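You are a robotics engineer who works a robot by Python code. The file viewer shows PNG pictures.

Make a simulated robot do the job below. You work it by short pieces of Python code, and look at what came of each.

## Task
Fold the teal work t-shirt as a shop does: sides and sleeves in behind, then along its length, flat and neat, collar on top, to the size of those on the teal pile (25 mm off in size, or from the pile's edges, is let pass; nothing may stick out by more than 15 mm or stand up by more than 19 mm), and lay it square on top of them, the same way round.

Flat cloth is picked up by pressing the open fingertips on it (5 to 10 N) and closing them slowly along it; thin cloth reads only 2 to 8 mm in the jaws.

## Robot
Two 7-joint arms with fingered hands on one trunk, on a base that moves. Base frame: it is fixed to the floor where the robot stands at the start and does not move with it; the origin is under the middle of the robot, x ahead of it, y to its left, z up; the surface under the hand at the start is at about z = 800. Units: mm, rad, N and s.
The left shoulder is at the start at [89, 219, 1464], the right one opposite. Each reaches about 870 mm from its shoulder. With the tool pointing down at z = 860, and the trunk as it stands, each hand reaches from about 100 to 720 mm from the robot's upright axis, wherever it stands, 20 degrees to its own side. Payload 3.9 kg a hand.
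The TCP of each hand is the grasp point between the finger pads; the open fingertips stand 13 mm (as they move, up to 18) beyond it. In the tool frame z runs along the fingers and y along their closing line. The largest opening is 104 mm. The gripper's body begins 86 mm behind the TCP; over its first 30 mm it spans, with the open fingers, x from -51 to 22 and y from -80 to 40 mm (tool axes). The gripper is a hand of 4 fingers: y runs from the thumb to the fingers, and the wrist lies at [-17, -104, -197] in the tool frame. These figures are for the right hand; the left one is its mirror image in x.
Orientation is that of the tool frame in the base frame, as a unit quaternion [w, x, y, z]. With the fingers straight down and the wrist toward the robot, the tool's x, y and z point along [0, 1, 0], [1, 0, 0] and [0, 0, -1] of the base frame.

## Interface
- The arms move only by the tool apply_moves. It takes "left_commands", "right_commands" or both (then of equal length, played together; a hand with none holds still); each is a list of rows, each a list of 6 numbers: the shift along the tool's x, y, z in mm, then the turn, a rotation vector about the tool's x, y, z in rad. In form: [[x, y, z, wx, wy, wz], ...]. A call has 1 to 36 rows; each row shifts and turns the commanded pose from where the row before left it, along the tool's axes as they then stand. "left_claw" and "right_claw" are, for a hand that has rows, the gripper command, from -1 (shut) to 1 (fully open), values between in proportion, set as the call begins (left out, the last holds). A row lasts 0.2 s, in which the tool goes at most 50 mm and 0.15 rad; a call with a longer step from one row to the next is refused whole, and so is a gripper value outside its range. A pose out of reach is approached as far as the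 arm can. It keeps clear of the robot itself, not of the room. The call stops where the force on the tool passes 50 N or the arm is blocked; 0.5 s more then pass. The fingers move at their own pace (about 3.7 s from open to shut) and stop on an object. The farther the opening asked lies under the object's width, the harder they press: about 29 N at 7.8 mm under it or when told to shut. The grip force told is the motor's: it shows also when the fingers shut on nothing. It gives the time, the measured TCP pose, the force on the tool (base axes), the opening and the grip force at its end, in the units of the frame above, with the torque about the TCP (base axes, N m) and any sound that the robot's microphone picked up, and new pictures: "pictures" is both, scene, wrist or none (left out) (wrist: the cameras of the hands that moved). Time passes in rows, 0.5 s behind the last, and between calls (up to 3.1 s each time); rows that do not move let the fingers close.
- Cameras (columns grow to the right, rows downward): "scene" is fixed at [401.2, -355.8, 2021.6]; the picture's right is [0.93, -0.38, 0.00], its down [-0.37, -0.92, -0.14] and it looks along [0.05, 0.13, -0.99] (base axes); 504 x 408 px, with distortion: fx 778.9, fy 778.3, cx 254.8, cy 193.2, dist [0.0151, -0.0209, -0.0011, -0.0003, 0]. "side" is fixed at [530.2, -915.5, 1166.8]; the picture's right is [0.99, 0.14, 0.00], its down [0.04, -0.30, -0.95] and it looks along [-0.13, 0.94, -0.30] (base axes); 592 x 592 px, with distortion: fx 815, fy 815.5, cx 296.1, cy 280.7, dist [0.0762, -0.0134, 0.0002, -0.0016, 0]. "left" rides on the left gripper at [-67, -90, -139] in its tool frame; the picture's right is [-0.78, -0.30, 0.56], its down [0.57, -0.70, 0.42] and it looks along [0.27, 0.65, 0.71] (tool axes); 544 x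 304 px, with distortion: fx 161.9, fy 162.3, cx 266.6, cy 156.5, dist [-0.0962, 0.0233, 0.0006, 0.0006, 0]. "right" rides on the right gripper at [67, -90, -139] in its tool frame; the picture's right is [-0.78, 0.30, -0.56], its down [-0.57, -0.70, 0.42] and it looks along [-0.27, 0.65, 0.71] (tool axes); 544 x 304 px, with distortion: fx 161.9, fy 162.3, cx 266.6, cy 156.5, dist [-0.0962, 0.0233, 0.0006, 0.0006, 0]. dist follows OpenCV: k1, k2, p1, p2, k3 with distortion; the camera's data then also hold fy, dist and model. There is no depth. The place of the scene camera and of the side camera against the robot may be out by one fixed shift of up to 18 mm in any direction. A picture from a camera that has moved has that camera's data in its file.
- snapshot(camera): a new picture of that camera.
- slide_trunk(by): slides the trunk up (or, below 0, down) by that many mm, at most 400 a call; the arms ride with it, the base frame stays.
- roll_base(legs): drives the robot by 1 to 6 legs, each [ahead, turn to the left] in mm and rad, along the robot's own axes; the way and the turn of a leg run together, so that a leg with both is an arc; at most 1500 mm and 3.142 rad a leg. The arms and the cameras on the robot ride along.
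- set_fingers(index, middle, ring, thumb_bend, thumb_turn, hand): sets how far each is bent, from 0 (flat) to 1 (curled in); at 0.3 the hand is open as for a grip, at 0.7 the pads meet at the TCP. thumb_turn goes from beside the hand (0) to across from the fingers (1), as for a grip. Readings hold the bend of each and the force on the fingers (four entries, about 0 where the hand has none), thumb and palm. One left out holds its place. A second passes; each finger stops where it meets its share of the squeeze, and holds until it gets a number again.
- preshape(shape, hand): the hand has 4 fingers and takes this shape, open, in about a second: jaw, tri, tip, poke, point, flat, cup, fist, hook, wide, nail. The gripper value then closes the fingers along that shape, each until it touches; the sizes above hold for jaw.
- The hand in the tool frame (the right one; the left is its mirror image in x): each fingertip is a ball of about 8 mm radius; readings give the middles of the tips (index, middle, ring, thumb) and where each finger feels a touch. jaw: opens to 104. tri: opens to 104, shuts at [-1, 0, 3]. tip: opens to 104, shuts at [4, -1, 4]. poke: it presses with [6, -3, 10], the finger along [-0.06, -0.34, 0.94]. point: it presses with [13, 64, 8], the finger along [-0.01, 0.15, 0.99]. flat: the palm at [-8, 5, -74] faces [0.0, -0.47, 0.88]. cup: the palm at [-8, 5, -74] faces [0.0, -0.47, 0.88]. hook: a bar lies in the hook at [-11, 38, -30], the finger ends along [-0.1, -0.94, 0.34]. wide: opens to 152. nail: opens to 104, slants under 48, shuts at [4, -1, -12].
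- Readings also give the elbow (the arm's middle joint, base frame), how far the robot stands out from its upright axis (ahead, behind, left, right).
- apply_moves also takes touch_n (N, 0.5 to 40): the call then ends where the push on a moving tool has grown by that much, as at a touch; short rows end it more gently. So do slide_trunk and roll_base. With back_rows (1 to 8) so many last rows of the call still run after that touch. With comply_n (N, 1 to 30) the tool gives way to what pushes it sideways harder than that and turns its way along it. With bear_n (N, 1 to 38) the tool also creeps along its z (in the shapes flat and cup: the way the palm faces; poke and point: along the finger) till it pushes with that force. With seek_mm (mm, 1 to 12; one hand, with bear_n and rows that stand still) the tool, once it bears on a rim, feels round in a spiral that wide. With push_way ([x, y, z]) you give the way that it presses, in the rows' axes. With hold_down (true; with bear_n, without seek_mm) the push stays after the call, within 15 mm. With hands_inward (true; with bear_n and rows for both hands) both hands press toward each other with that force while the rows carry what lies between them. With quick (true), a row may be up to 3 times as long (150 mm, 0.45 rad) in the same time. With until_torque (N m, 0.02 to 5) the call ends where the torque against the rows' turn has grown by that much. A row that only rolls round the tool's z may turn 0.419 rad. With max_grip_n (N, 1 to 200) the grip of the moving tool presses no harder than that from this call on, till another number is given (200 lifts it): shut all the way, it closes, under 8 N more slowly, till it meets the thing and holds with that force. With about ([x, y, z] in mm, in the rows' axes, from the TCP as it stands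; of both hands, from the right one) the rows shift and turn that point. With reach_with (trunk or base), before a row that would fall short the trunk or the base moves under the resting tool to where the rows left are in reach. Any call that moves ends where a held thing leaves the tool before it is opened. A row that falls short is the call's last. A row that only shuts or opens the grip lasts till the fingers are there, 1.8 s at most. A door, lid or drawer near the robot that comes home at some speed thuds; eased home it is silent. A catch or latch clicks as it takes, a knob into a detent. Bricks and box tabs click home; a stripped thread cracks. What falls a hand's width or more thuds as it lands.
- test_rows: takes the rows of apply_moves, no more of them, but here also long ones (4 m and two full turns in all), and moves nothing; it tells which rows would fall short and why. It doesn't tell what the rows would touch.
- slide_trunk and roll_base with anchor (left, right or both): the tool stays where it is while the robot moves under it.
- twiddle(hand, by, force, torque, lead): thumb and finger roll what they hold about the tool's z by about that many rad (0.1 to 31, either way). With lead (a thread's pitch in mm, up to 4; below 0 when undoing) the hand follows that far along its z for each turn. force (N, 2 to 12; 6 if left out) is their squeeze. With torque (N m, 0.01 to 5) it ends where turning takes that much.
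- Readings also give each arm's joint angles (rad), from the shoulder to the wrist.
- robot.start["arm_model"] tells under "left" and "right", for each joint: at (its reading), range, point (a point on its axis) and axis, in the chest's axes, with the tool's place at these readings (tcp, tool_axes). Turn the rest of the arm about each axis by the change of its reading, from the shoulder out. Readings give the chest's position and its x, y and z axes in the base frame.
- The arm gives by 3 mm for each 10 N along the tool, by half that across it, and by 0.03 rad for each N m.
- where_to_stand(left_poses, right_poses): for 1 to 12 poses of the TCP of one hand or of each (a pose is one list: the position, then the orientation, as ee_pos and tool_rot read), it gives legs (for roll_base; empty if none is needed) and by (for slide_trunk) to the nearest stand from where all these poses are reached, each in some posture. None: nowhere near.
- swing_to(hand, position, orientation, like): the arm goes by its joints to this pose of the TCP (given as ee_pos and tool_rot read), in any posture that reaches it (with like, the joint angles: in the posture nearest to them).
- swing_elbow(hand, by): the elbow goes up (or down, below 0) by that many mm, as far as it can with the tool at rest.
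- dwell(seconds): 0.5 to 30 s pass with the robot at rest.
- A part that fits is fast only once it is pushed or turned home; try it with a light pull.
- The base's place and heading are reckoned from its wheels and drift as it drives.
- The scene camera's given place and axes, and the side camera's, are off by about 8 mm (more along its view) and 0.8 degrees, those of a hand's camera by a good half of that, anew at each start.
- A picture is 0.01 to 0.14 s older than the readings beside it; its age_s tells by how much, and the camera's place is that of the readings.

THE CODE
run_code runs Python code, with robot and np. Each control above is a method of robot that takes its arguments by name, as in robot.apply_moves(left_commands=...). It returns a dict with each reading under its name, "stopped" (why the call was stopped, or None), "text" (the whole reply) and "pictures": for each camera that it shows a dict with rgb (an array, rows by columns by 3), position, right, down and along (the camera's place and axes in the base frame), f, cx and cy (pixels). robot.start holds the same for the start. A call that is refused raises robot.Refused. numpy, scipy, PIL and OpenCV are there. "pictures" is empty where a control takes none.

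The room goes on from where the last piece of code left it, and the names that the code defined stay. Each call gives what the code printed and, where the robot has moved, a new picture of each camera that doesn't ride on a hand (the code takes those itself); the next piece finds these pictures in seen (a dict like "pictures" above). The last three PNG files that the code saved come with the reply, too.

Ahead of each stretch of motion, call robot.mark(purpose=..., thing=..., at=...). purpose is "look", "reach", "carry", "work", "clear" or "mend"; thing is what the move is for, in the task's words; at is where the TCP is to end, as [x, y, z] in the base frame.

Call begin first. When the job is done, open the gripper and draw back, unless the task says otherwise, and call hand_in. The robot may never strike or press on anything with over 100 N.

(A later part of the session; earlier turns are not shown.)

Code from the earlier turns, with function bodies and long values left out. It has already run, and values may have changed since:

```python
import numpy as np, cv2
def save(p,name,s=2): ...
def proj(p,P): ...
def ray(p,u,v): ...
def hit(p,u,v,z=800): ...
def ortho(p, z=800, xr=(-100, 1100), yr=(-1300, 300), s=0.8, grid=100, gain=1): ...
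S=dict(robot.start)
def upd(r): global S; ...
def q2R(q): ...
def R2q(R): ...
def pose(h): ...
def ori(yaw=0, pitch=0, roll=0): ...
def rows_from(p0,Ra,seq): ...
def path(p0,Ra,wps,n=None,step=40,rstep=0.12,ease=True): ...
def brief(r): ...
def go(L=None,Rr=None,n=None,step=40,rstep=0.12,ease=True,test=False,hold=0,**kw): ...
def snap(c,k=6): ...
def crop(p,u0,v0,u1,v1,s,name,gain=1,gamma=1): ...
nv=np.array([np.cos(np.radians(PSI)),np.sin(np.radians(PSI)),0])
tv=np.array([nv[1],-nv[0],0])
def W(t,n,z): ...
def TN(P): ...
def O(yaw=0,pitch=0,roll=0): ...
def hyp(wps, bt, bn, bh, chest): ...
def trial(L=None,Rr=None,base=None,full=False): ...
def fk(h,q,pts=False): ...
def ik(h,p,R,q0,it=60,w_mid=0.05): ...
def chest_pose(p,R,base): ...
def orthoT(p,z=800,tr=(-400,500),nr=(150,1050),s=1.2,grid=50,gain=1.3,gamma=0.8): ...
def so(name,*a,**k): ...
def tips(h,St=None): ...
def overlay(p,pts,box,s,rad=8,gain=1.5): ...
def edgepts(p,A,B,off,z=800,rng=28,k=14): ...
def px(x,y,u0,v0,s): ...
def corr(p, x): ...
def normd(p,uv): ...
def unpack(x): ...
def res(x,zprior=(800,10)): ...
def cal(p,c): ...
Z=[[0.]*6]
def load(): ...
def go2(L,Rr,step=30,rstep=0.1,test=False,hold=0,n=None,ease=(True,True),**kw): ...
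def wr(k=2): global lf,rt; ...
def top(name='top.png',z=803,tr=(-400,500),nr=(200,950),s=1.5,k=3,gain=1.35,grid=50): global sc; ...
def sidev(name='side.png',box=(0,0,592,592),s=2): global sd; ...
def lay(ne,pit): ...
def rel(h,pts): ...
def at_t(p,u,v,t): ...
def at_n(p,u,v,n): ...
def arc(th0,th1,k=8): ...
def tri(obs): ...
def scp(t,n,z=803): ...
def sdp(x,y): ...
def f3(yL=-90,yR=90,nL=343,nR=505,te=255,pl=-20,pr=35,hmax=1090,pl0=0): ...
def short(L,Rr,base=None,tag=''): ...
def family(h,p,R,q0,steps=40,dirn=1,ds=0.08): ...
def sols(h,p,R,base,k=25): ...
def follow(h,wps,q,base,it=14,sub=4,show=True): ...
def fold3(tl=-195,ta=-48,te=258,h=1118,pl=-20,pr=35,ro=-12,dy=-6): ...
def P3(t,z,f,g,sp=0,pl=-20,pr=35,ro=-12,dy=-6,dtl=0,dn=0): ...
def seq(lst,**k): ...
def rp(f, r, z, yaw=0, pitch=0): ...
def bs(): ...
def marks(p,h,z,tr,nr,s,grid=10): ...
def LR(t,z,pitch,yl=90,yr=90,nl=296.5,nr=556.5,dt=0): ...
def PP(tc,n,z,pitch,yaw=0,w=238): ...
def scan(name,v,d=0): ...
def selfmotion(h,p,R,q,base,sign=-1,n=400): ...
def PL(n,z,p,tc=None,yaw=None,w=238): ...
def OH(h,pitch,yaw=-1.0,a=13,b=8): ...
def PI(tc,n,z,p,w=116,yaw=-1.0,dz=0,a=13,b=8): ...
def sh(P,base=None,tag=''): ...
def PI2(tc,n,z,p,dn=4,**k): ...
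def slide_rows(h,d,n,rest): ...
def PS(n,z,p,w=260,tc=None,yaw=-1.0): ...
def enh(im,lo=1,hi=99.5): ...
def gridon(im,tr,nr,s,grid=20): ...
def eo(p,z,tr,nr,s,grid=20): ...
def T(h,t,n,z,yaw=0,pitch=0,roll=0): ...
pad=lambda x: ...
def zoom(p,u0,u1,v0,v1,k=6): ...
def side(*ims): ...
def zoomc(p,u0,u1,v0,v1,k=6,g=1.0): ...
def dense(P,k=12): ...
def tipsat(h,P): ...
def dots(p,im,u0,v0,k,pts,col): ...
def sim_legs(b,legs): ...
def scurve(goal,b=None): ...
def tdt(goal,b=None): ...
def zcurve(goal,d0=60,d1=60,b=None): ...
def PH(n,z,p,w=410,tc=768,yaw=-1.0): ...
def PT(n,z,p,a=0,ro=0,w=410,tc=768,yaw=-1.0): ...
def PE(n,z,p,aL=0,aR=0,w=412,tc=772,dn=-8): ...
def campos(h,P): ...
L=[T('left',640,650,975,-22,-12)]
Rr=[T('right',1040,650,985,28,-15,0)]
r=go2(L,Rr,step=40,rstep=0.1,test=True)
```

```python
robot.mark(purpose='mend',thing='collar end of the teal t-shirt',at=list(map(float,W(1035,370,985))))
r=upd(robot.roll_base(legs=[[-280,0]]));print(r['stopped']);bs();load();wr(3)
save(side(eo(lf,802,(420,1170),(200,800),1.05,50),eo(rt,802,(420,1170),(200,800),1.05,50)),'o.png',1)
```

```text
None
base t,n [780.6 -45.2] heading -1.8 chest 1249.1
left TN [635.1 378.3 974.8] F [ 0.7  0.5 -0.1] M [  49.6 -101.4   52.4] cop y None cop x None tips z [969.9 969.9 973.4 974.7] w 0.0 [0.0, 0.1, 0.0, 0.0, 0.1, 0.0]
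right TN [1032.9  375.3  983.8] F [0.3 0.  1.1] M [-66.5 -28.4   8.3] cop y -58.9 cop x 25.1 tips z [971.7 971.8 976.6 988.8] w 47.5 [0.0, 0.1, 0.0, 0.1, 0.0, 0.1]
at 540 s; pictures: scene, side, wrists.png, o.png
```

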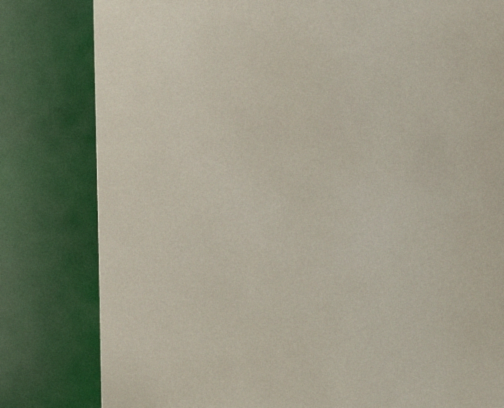

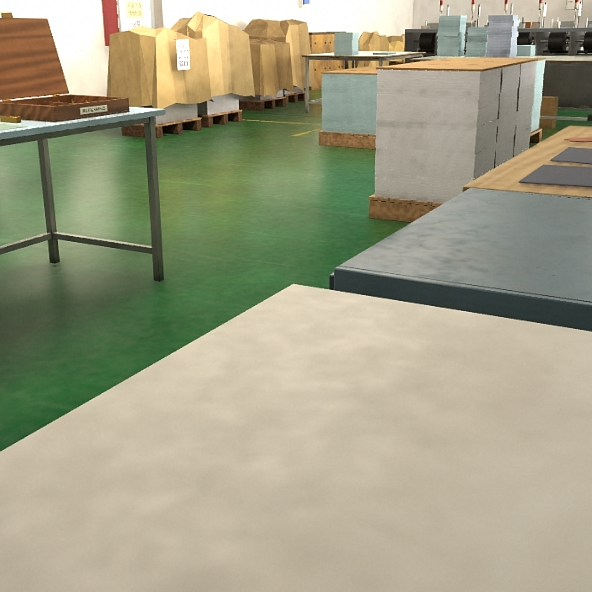

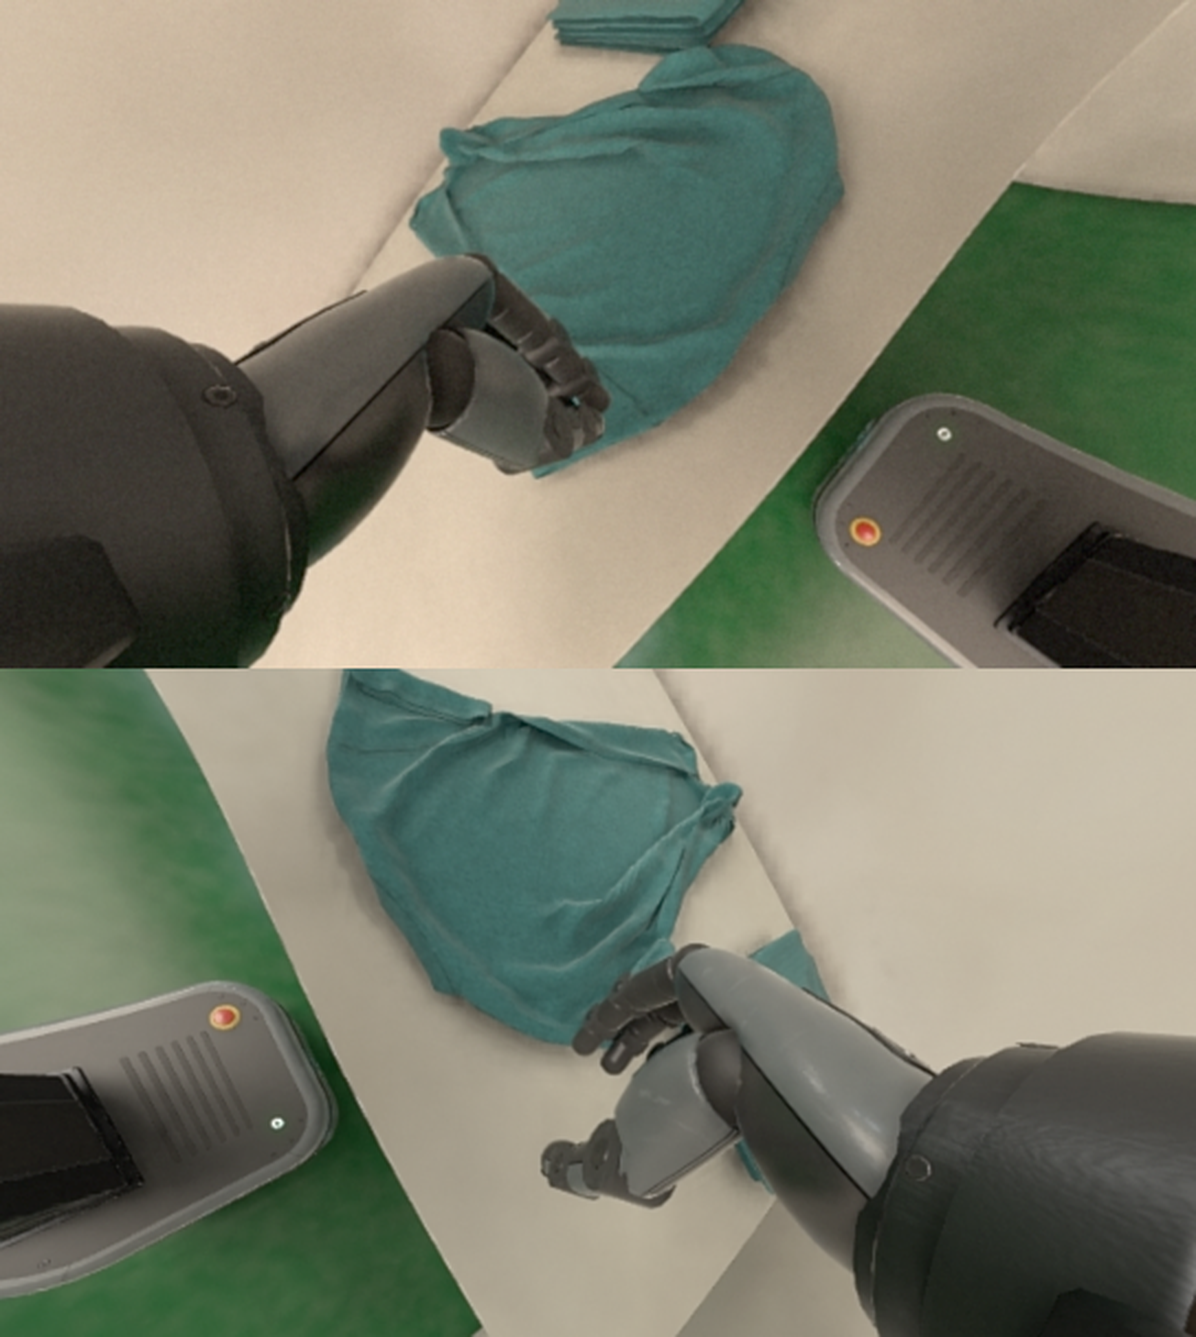

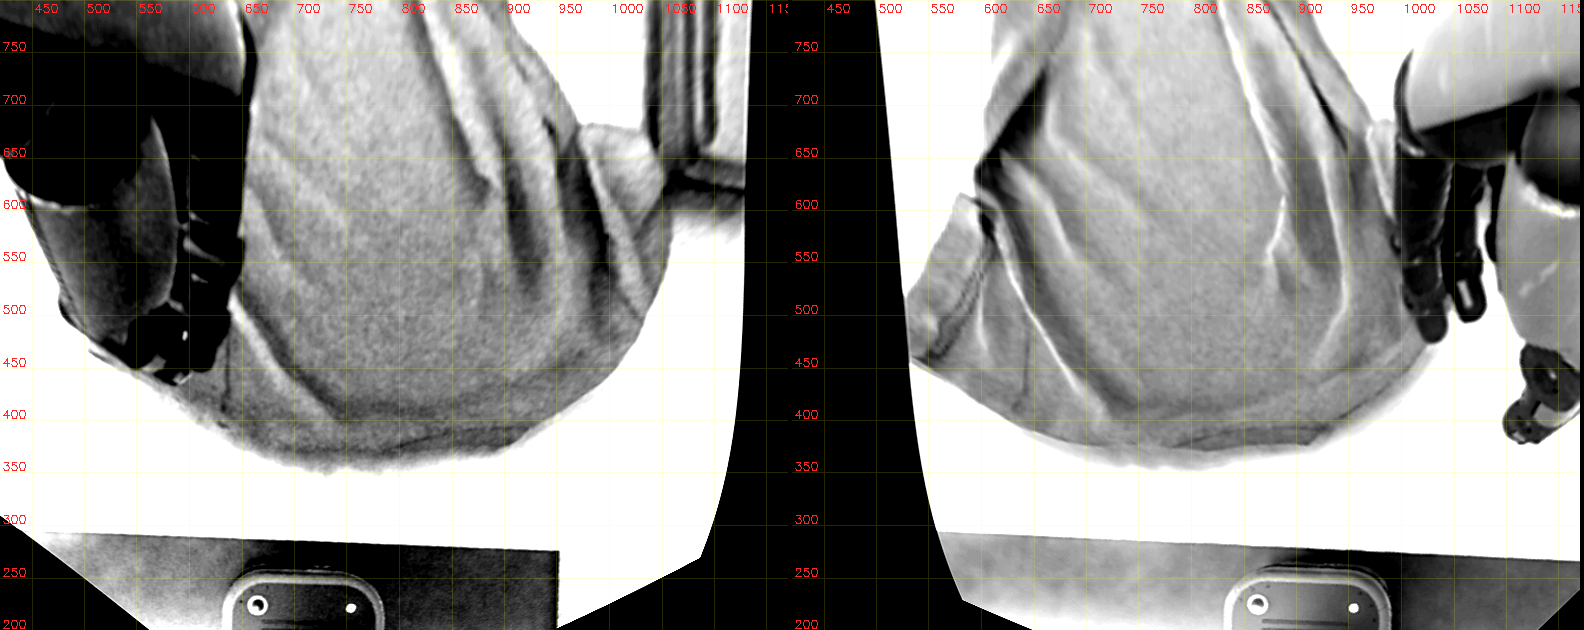

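```python
save(zoomc(lf,230,400,10,225,5),'a.png',1)
save(zoomc(rt,135,290,0,185,6),'b.png',1)
save(np.vstack([eo(lf,806,(480,1080),(320,560),2.4,20),eo(rt,806,(480,1080),(320,560),2.4,20)]),'o.png',1)
print(TN(lf['position']),TN(rt['position']))
```

```text
[ 674.   299.5 1132.7] [ 991.5  301.9 1146.9]
at 540 s; pictures: a.png, b.png, o.png
```

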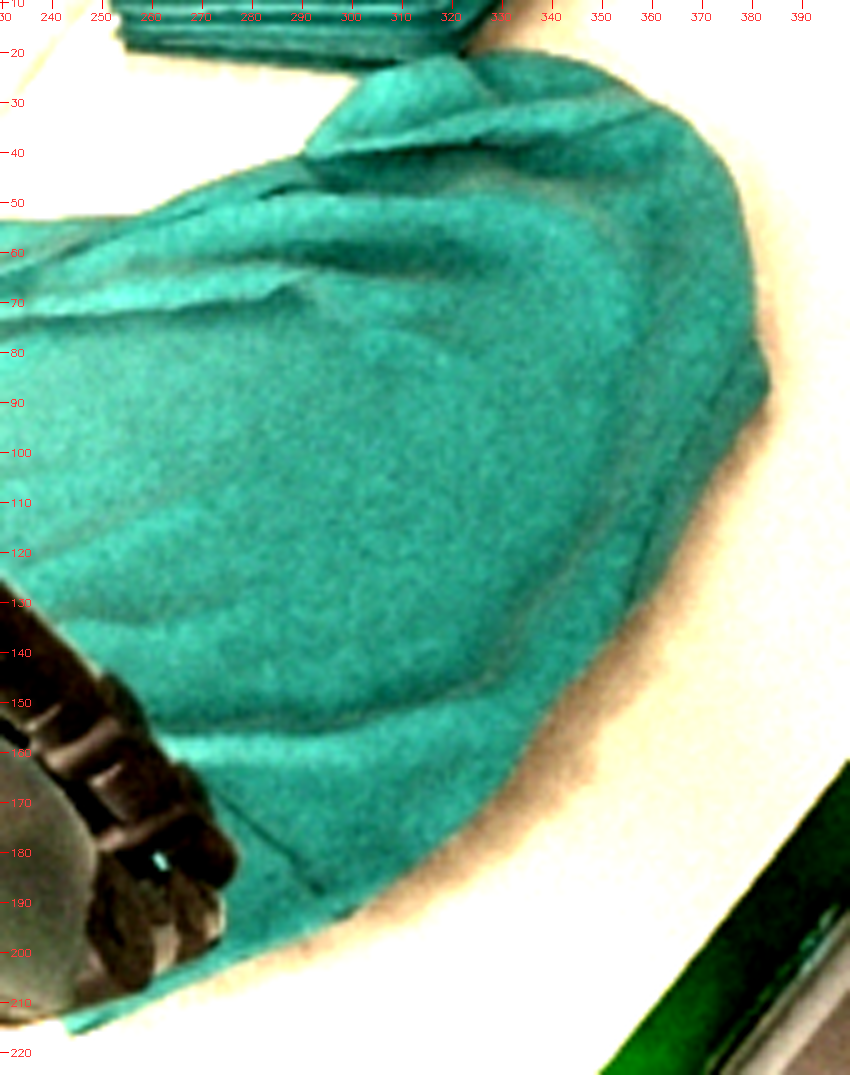

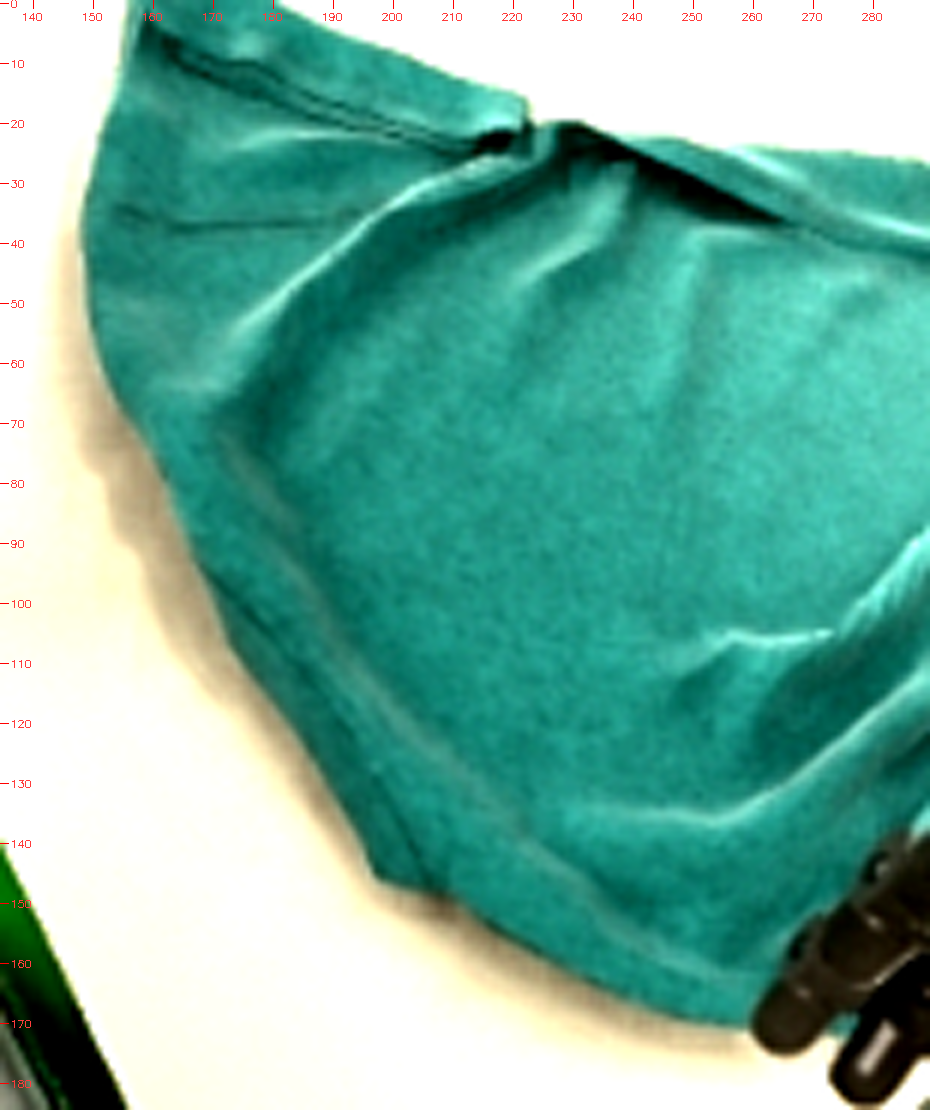

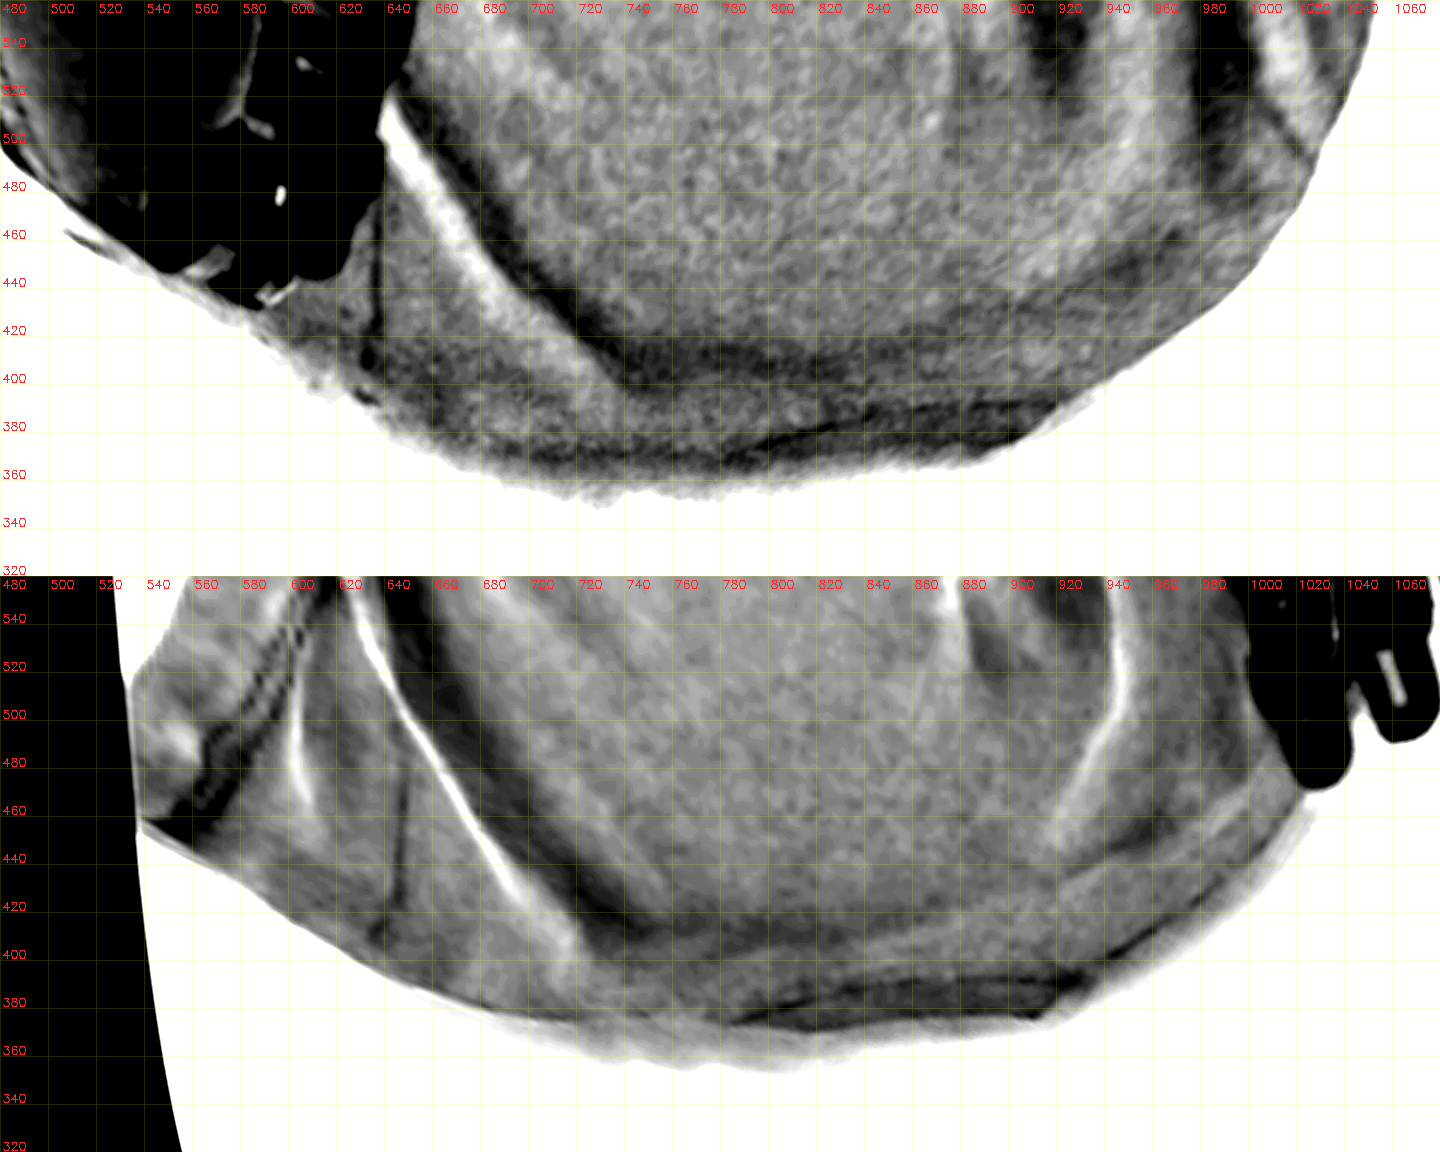

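```python
for base in [None,(778,-120,-1.8,1250),(776,-180,-1.8,1250)]:
  for p,z in[(35,850),(45,850),(55,860)]:
    L=[T('left',690,335,z,-8,p)];Rr=[T('right',1000,365,z,12,p)]
    short(L,Rr,base,str((p,campos('left',L[0]),campos('right',Rr[0]))))
print(S['robot stands out'] if 'robot stands out' in S else [k for k in S])
```

```text
(35, array([735., 174., 912.]), array([966., 201., 912.])) None left: row 1 (row 1: the arm would meet the robot's body; short by 6.0 mm and 0.035 rad
(45, array([734., 165., 885.]), array([968., 193., 885.])) None left: row 1 (row 1: the arm would meet the robot's body; short by 22.0 mm and 0.157 rad
(55, array([733., 162., 866.]), array([969., 189., 866.])) None left: row 1 (row 1: the arm would meet the robot's body; short by 30.0 mm and 0.279 rad
(35, array([735., 174., 912.]), array([966., 201., 912.])) (778, -120, -1.8, 1250) every row is in reach
(45, array([734., 165., 885.]), array([968., 193., 885.])) (778, -120, -1.8, 1250) every row is in reach
(55, array([733., 162., 866.]), array([969., 189., 866.])) (778, -120, -1.8, 1250) left: row 1 (row 1: the arm would meet the robot's body; short by 28.0 mm and 0.262 rad
(35, array([735., 174., 912.]), array([966., 201., 912.])) (776, -180, -1.8, 1250) every row is in reach
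(45, array([734., 165., 885.]), array([968., 193., 885.])) (776, -180, -1.8, 1250) every row is in reach
(55, array([733., 162., 866.]), array([969., 189., 866.])) (776, -180, -1.8, 1250) every row is in reach
['stopped', 'text', 'clock', 'left_ee_pos', 'left_tool_rot', 'left_contact_force', 'left_torque', 'left_width', 'left_gripper_force', 'left_shape', 'left_bend', 'left_finger forces', 'left_fingertips', 'left_joint angles', 'left_elbow', 'right_ee_pos', 'right_tool_rot', 'right_contact_force', 'right_torque', 'right_width', 'right_gripper_force', 'right_shape', 'right_bend', 'right_finger forces', 'right_fingertips', 'right_joint angles', 'right_elbow', 'trunk travel left (down, up)', 'robot x, y, heading', 'stands out', 'chest position', 'chest axes', 'pictures', 'arm_model', "right joints allow a turn about the tool's z of", "left joints allow a turn about the tool's z of", 'left_mean force', 'right_mean force', 'left_touch', 'right_touch', 'cut short', 'right hand out of reach, approached as far as the arm can', 'stopped in row 3 (right hand)', 'left_still pressing with', 'right_still pressing with']
at 540 s; pictures: scene, side
```

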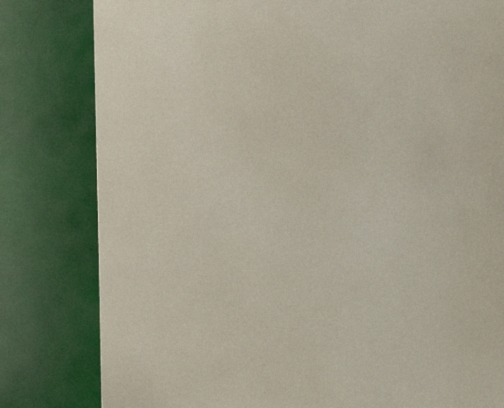

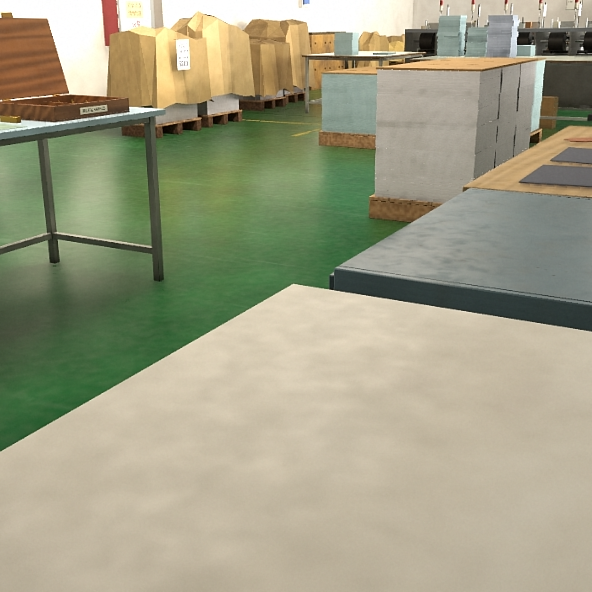

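```python
robot.mark(purpose='reach',thing='shoulders of the teal t-shirt',at=list(map(float,W(690,345,852))))
r=upd(robot.roll_base(legs=[[-105,0]]));print(r['stopped']);bs()
L=[T('left',690,348,852,-10,50)];Rr=[T('right',985,385,852,14,50)]
r=go2(L,Rr,step=35,rstep=0.12,test=True)
if 'every row' in r['text']:
    go2(L,Rr,step=35,rstep=0.12);wr(3)
print(TN(lf['position']),TN(rt['position']))
```

```text
None
base t,n [ 770.2 -149.7] heading -1.9 chest 1248.9
12 every row is in reach
rows 12 stopped None t 544.8
left TN [690.6 349.5 850.8] F [1.1 0.3 0.6] M [ -15.9 -153.5   66.1] cop y None cop x None tips z [850.8 852.8 853.3 844.9] w 0.0 [0.0, 0.1, 0.0, 0.0, 0.1, 0.0]
right TN [984.5 386.3 851.4] F [0.9 0.3 0.7] M [ -84.7 -118.8   44.8] cop y None cop x None tips z [872.9 873.7 874.7 824.5] w 47.5 [0.0, 0.0, 0.1, 0.1, 0.1, 0.0]
[725.9 173.8 873.6] [957.9 206.9 878.7]
at 545 s; pictures: scene, side, wrists.png
```

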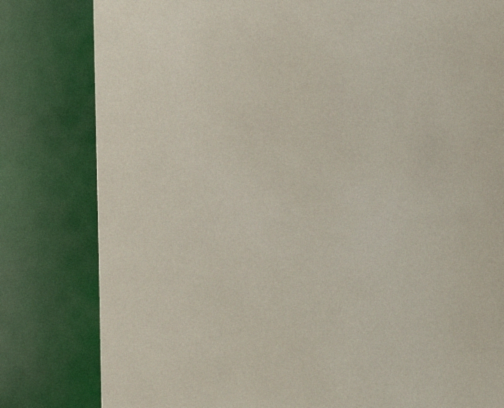

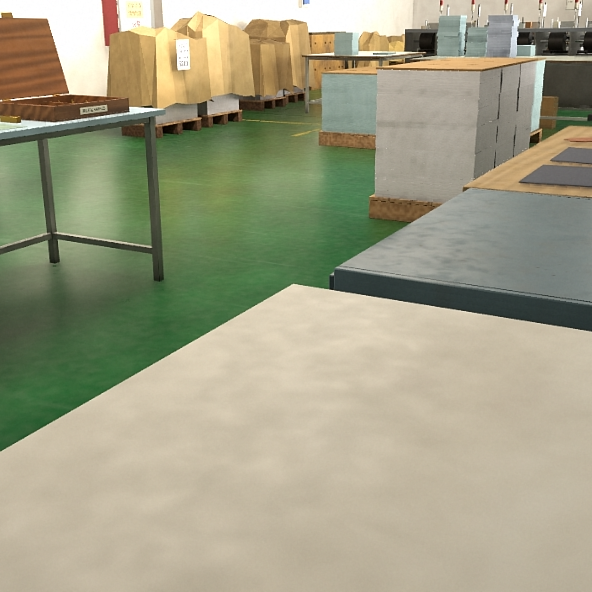

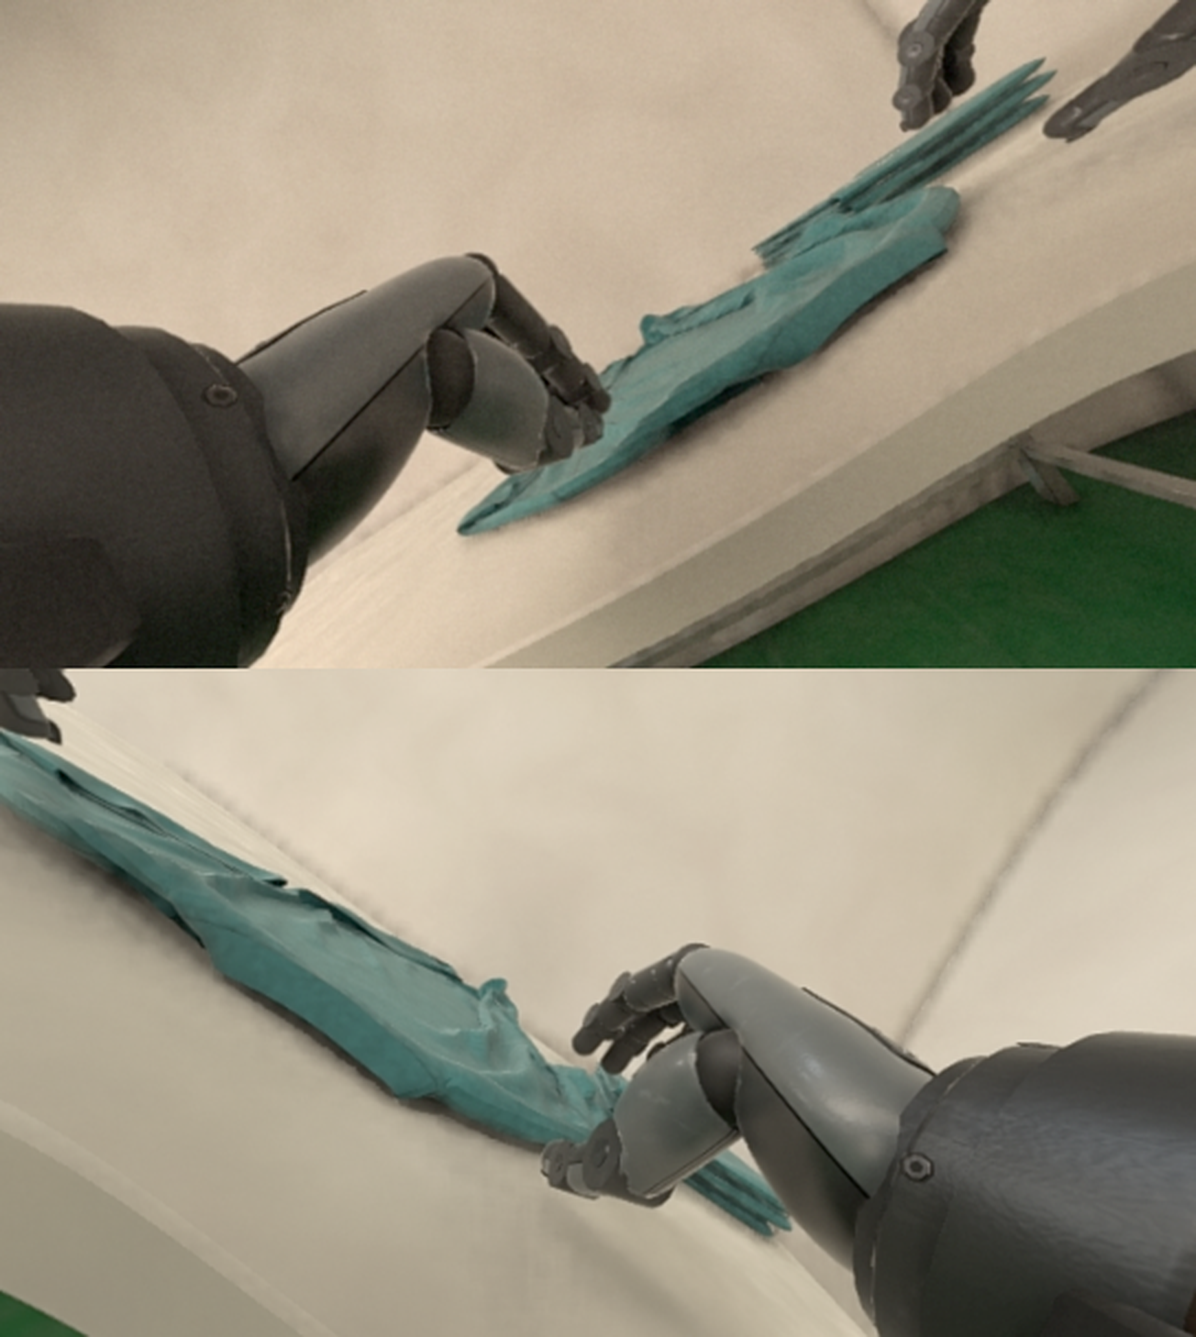

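```python
def vplane(p,n0,tr,zr,s,grid=20,gam=0.7):
    ts=np.arange(tr[0],tr[1],1/s);zs=np.arange(zr[1],zr[0],-1/s)
    Zz,Tt=np.meshgrid(zs,ts,indexing='ij')
    P=Tt[...,None]*tv+n0*nv+Zz[...,None]*np.array([0,0,1.])
    uv=proj(p,P).astype(np.float32);im=cv2.remap(p['rgb'],uv[...,0],uv[...,1],cv2.INTER_CUBIC).astype(float)
    im=(np.clip((im-5)/125,0,1)**gam*255).astype(np.uint8).copy()
    for z in range(int(np.ceil(zr[0]/grid)*grid),zr[1],grid):
        r=int((zr[1]-z)*s);cv2.line(im,(0,r),(12,r),(255,0,0),1);cv2.putText(im,str(z),(14,r+4),0,0.4,(255,0,0),1)
    for t in range(int(np.ceil(tr[0]/grid)*grid),tr[1],grid):
        c=int((t-tr[0])*s);cv2.line(im,(c,0),(c,10),(255,0,0),1);cv2.putText(im,str(t),(c-12,22),0,0.4,(255,0,0),1)
    return im
lf=cal(snap('left',6),'left');rt=cal(snap('right',6),'right')
save(np.vstack([vplane(lf,375,(600,1020),(770,870),3.7),vplane(rt,375,(600,1020),(770,870),3.7)]),'o.png',1)
```

```text
at 545 s; pictures: o.png
```

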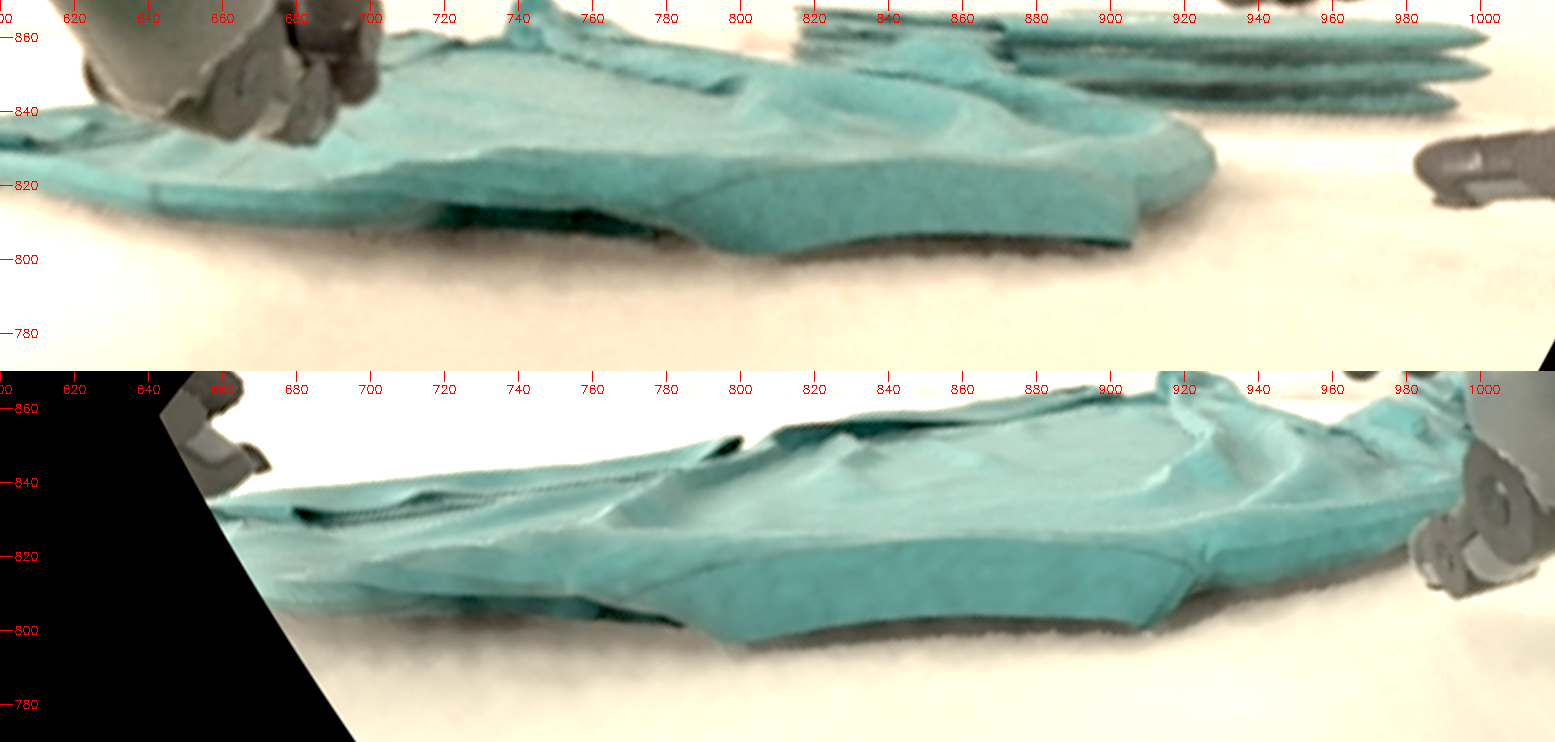

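```python
L=[T('left',620,400,890,-8,30),T('left',520,470,875,0,5)];Rr=[T('right',995,415,885,25,30),T('right',1003,455,872,40,4)]
r=go2(L,Rr,step=35,rstep=0.13,test=True)
if 'every row' in r['text']:
    robot.mark(purpose='reach',thing='left cuff and right shoulder of the teal t-shirt',at=list(map(float,Rr[-1][0])))
    go2(L,Rr,step=35,rstep=0.13);wr(3)
    save(side(marks(lf,'left',804,(440,740),(330,660),2.4,20),marks(rt,'right',808,(800,1100),(330,660),2.4,20)),'o.png',1)
```

```text
10 every row is in reach
rows 10 stopped None t 547.6
left TN [518.3 469.1 875.3] F [0.7 0.7 0.2] M [  61.7 -100.7   51.6] cop y None cop x None tips z [871.5 871.4 875.1 873.2] w 0.0 [0.0, 0.0, 0.0, 0.0, 0.0, 0.0]
right TN [1003.4  454.9  871.9] F [0.4 0.6 0.8] M [ 45.6 -36.3  -2.7] cop y None cop x None tips z [870.1 870.4 874.4 866.2] w 47.5 [0.0, 0.1, 0.1, 0.0, 0.0, 0.0]
at 548 s; pictures: scene, side, wrists.png, o.png
```

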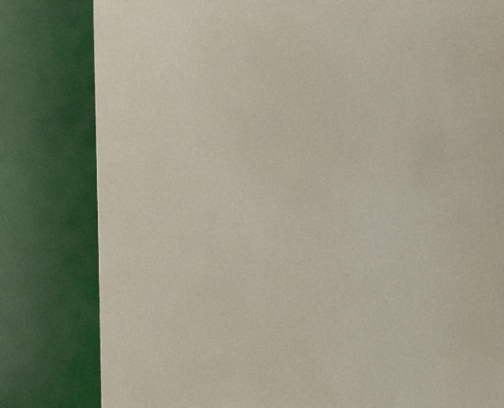

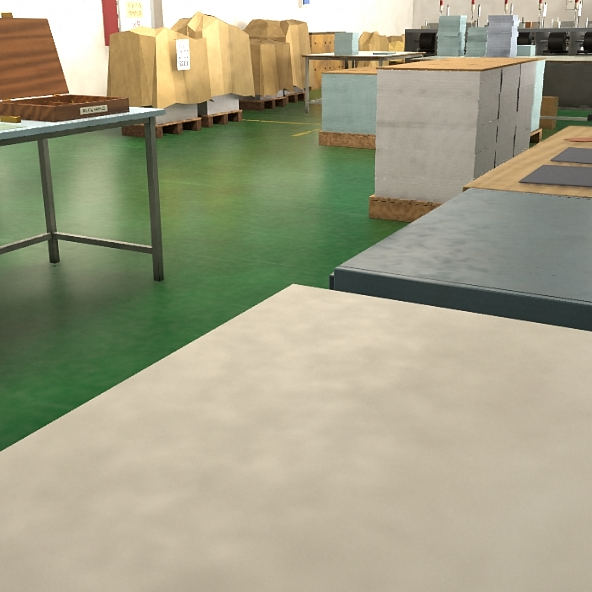

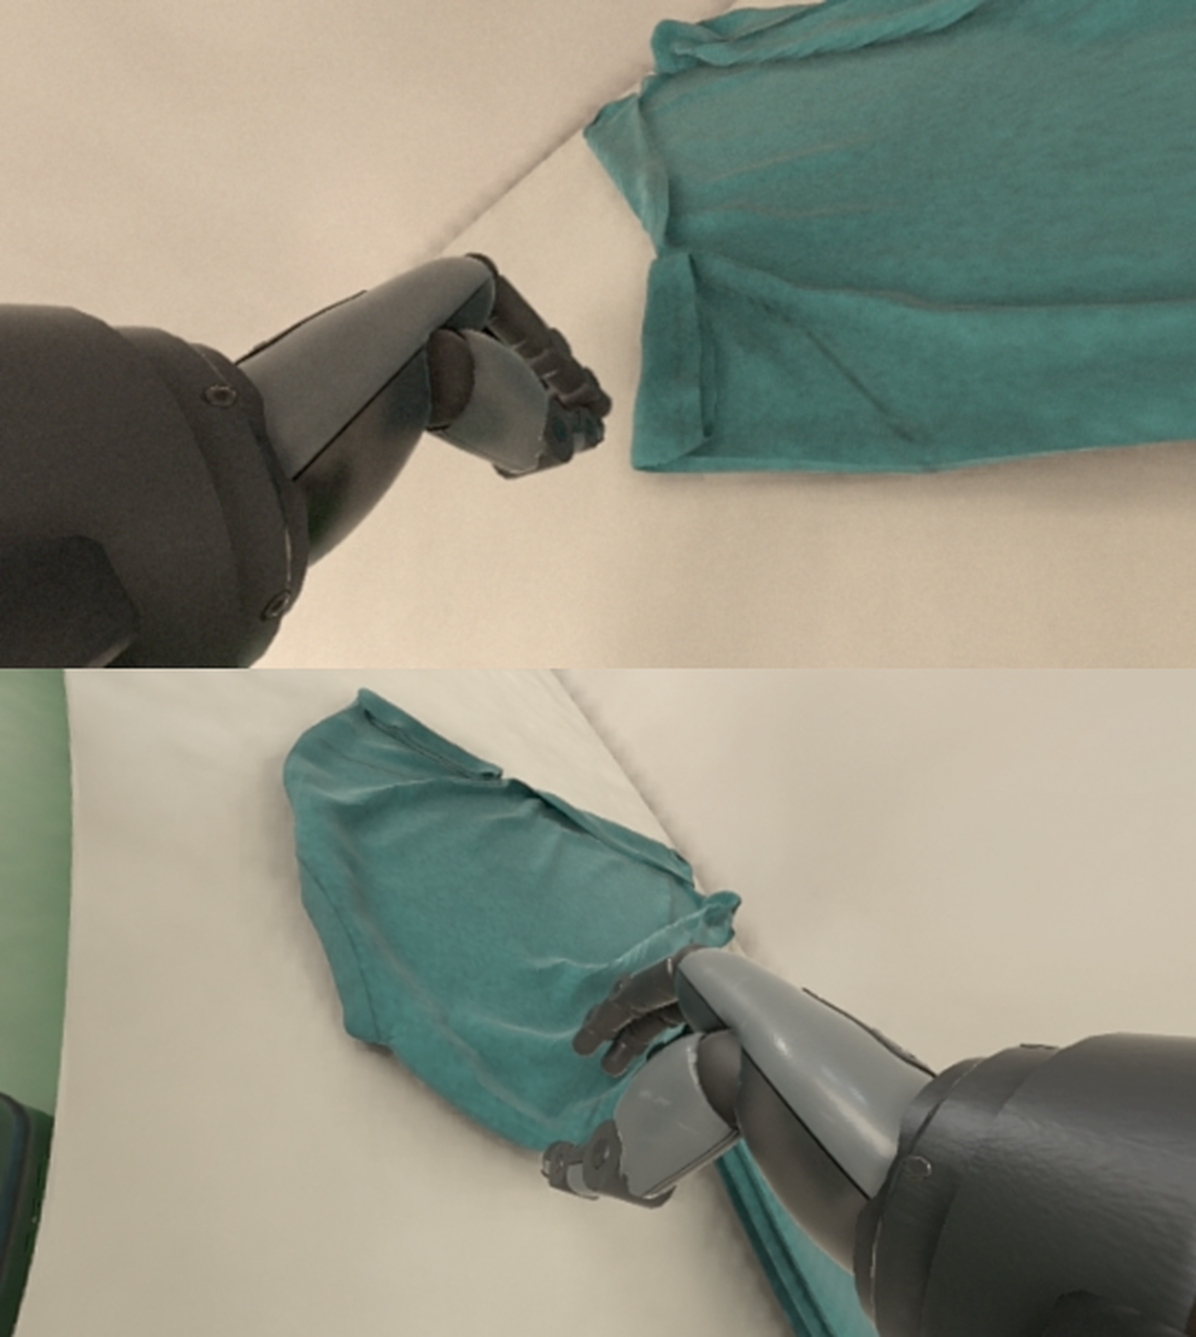

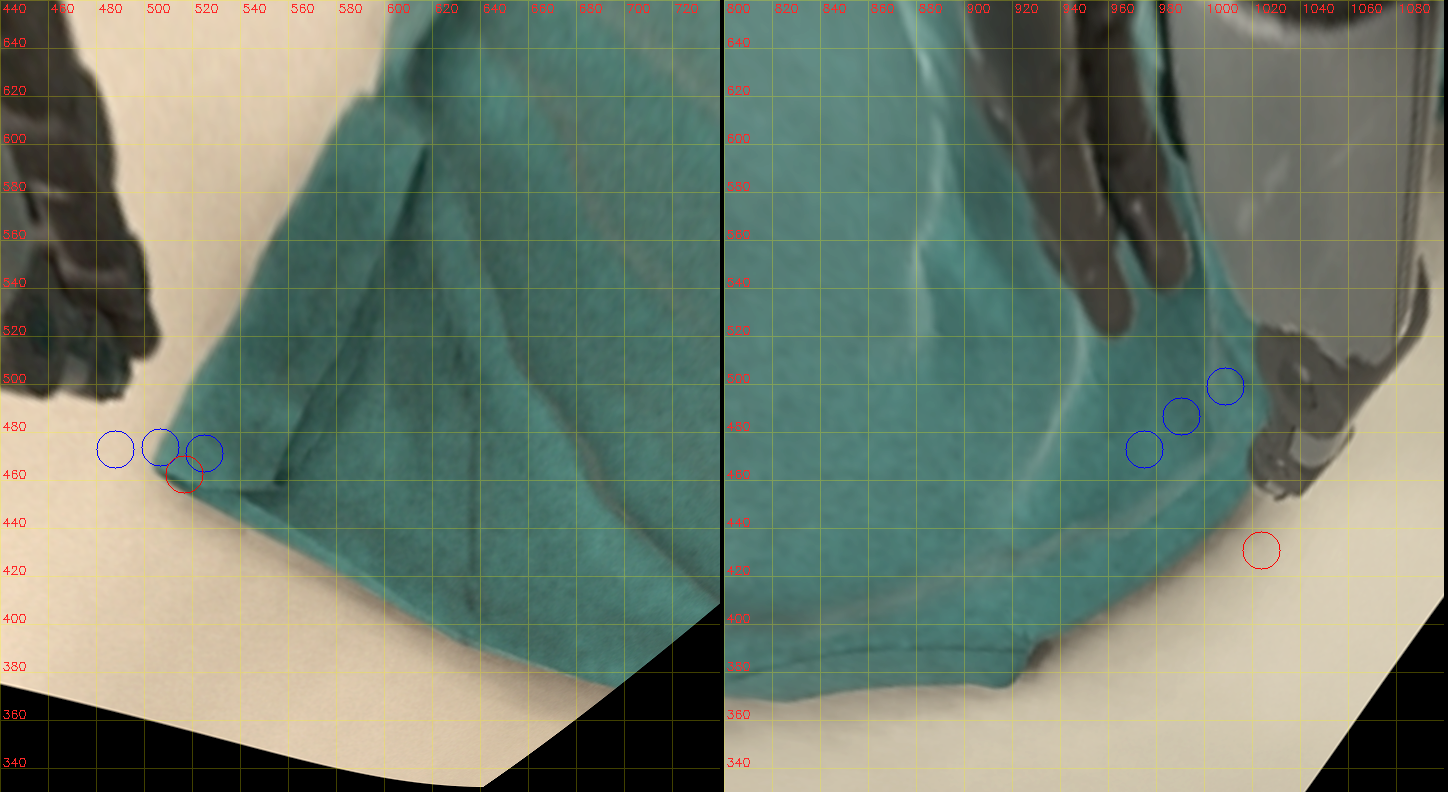

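```python
rt=cal(snap('right',8),'right')
save(zoomc(rt,120,270,90,240,7,0.8),'b.png',1)
print(TN(rt['position']))
```

```text
[1012.6  335.9 1011.2]
at 548 s; pictures: b.png
```

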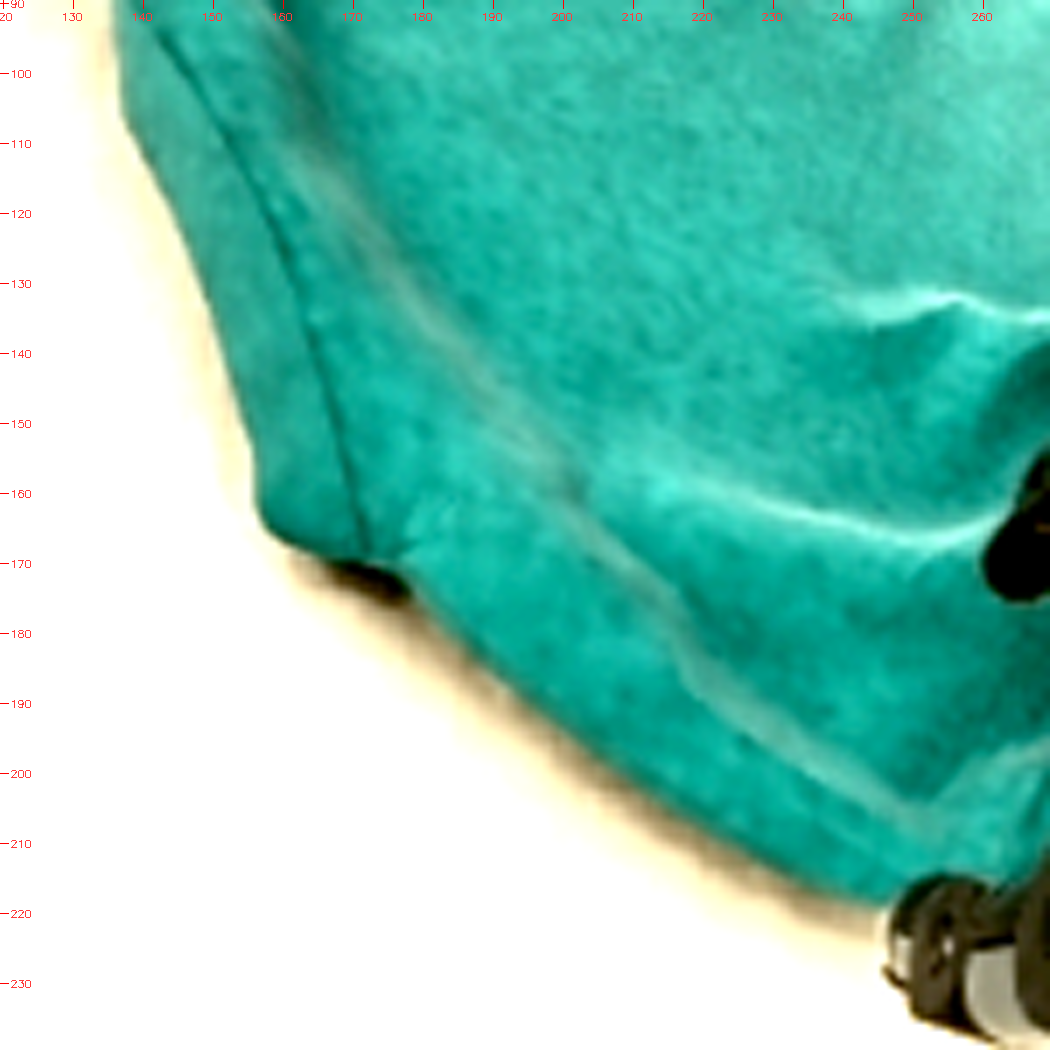

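```python
L=[T('left',541,480,826,-20,0)];Rr=[T('right',1012,462,828,42,0)]
r=go2(L,Rr,step=18,rstep=0.1,test=True)
if 'every row' in r['text']:
    robot.mark(purpose='mend',thing='left cuff and right shoulder of the teal t-shirt',at=list(map(float,W(1012,462,812))))
    go2(L,Rr,step=18,rstep=0.1)
    upd(robot.apply_moves(left_commands=Z*7,right_commands=Z*7,bear_n=6.5));load()
    upd(robot.apply_moves(left_commands=Z*10,right_commands=Z*10,right_claw=-1,bear_n=6.5,max_grip_n=200));load()
    wr(2)
```

```text
6 every row is in reach
rows 6 stopped None t 549.3
left TN [541.7 480.6 825.5] F [ 0.7  0.4 -0.3] M [ 37.8 -96.   49.6] cop y None cop x None tips z [823.  822.8 825.5 825.4] w 0.0 [0.0, 0.0, 0.1, 0.0, 0.0, 0.0]
right TN [1012.  462.  828.] F [0.6 0.2 0.4] M [ 13.7 -59.3  29.9] cop y None cop x None tips z [824.  824.3 828.4 824.5] w 47.5 [0.0, 0.0, 0.0, 0.0, 0.0, 0.0]
left TN [541.5 480.3 815.5] F [ 1.   0.8 -4.7] M [ 29.9 -89.8  69.6] cop y -6.4 cop x -19.1 tips z [813.6 811.5 816.2 815.1] w 0.0 [0.1, 0.0, 0.1, 0.0, 0.0, 0.0]
right TN [1011.5  462.2  811.5] F [ 0.5 -0.4 -5.5] M [-140.8  -25.9   20. ] cop y 25.6 cop x -4.7 tips z [807.8 808.2 812.2 807.6] w 47.2 [0.0, 0.1, 0.0, 0.1, 0.1, 0.0]
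left TN [541.5 480.2 815.2] F [ 1.   1.3 -6.4] M [ 19.3 -55.4  69.7] cop y -3.0 cop x -8.7 tips z [813.2 811.2 816.  814.8] w 0.0 [0.1, 0.1, 0.0, 0.0, 0.1, 0.1]
right TN [1011.4  462.5  812.3] F [ 0.3  0.6 -7.1] M [-25.4 -43.3  29.7] cop y 3.6 cop x -6.1 tips z [806.9 808.5 810.9 808.5] w 0.0 [0.0, 0.0, 0.0, 0.0, 0.0, 0.1]
at 556 s; pictures: scene, side, wrists.png
```

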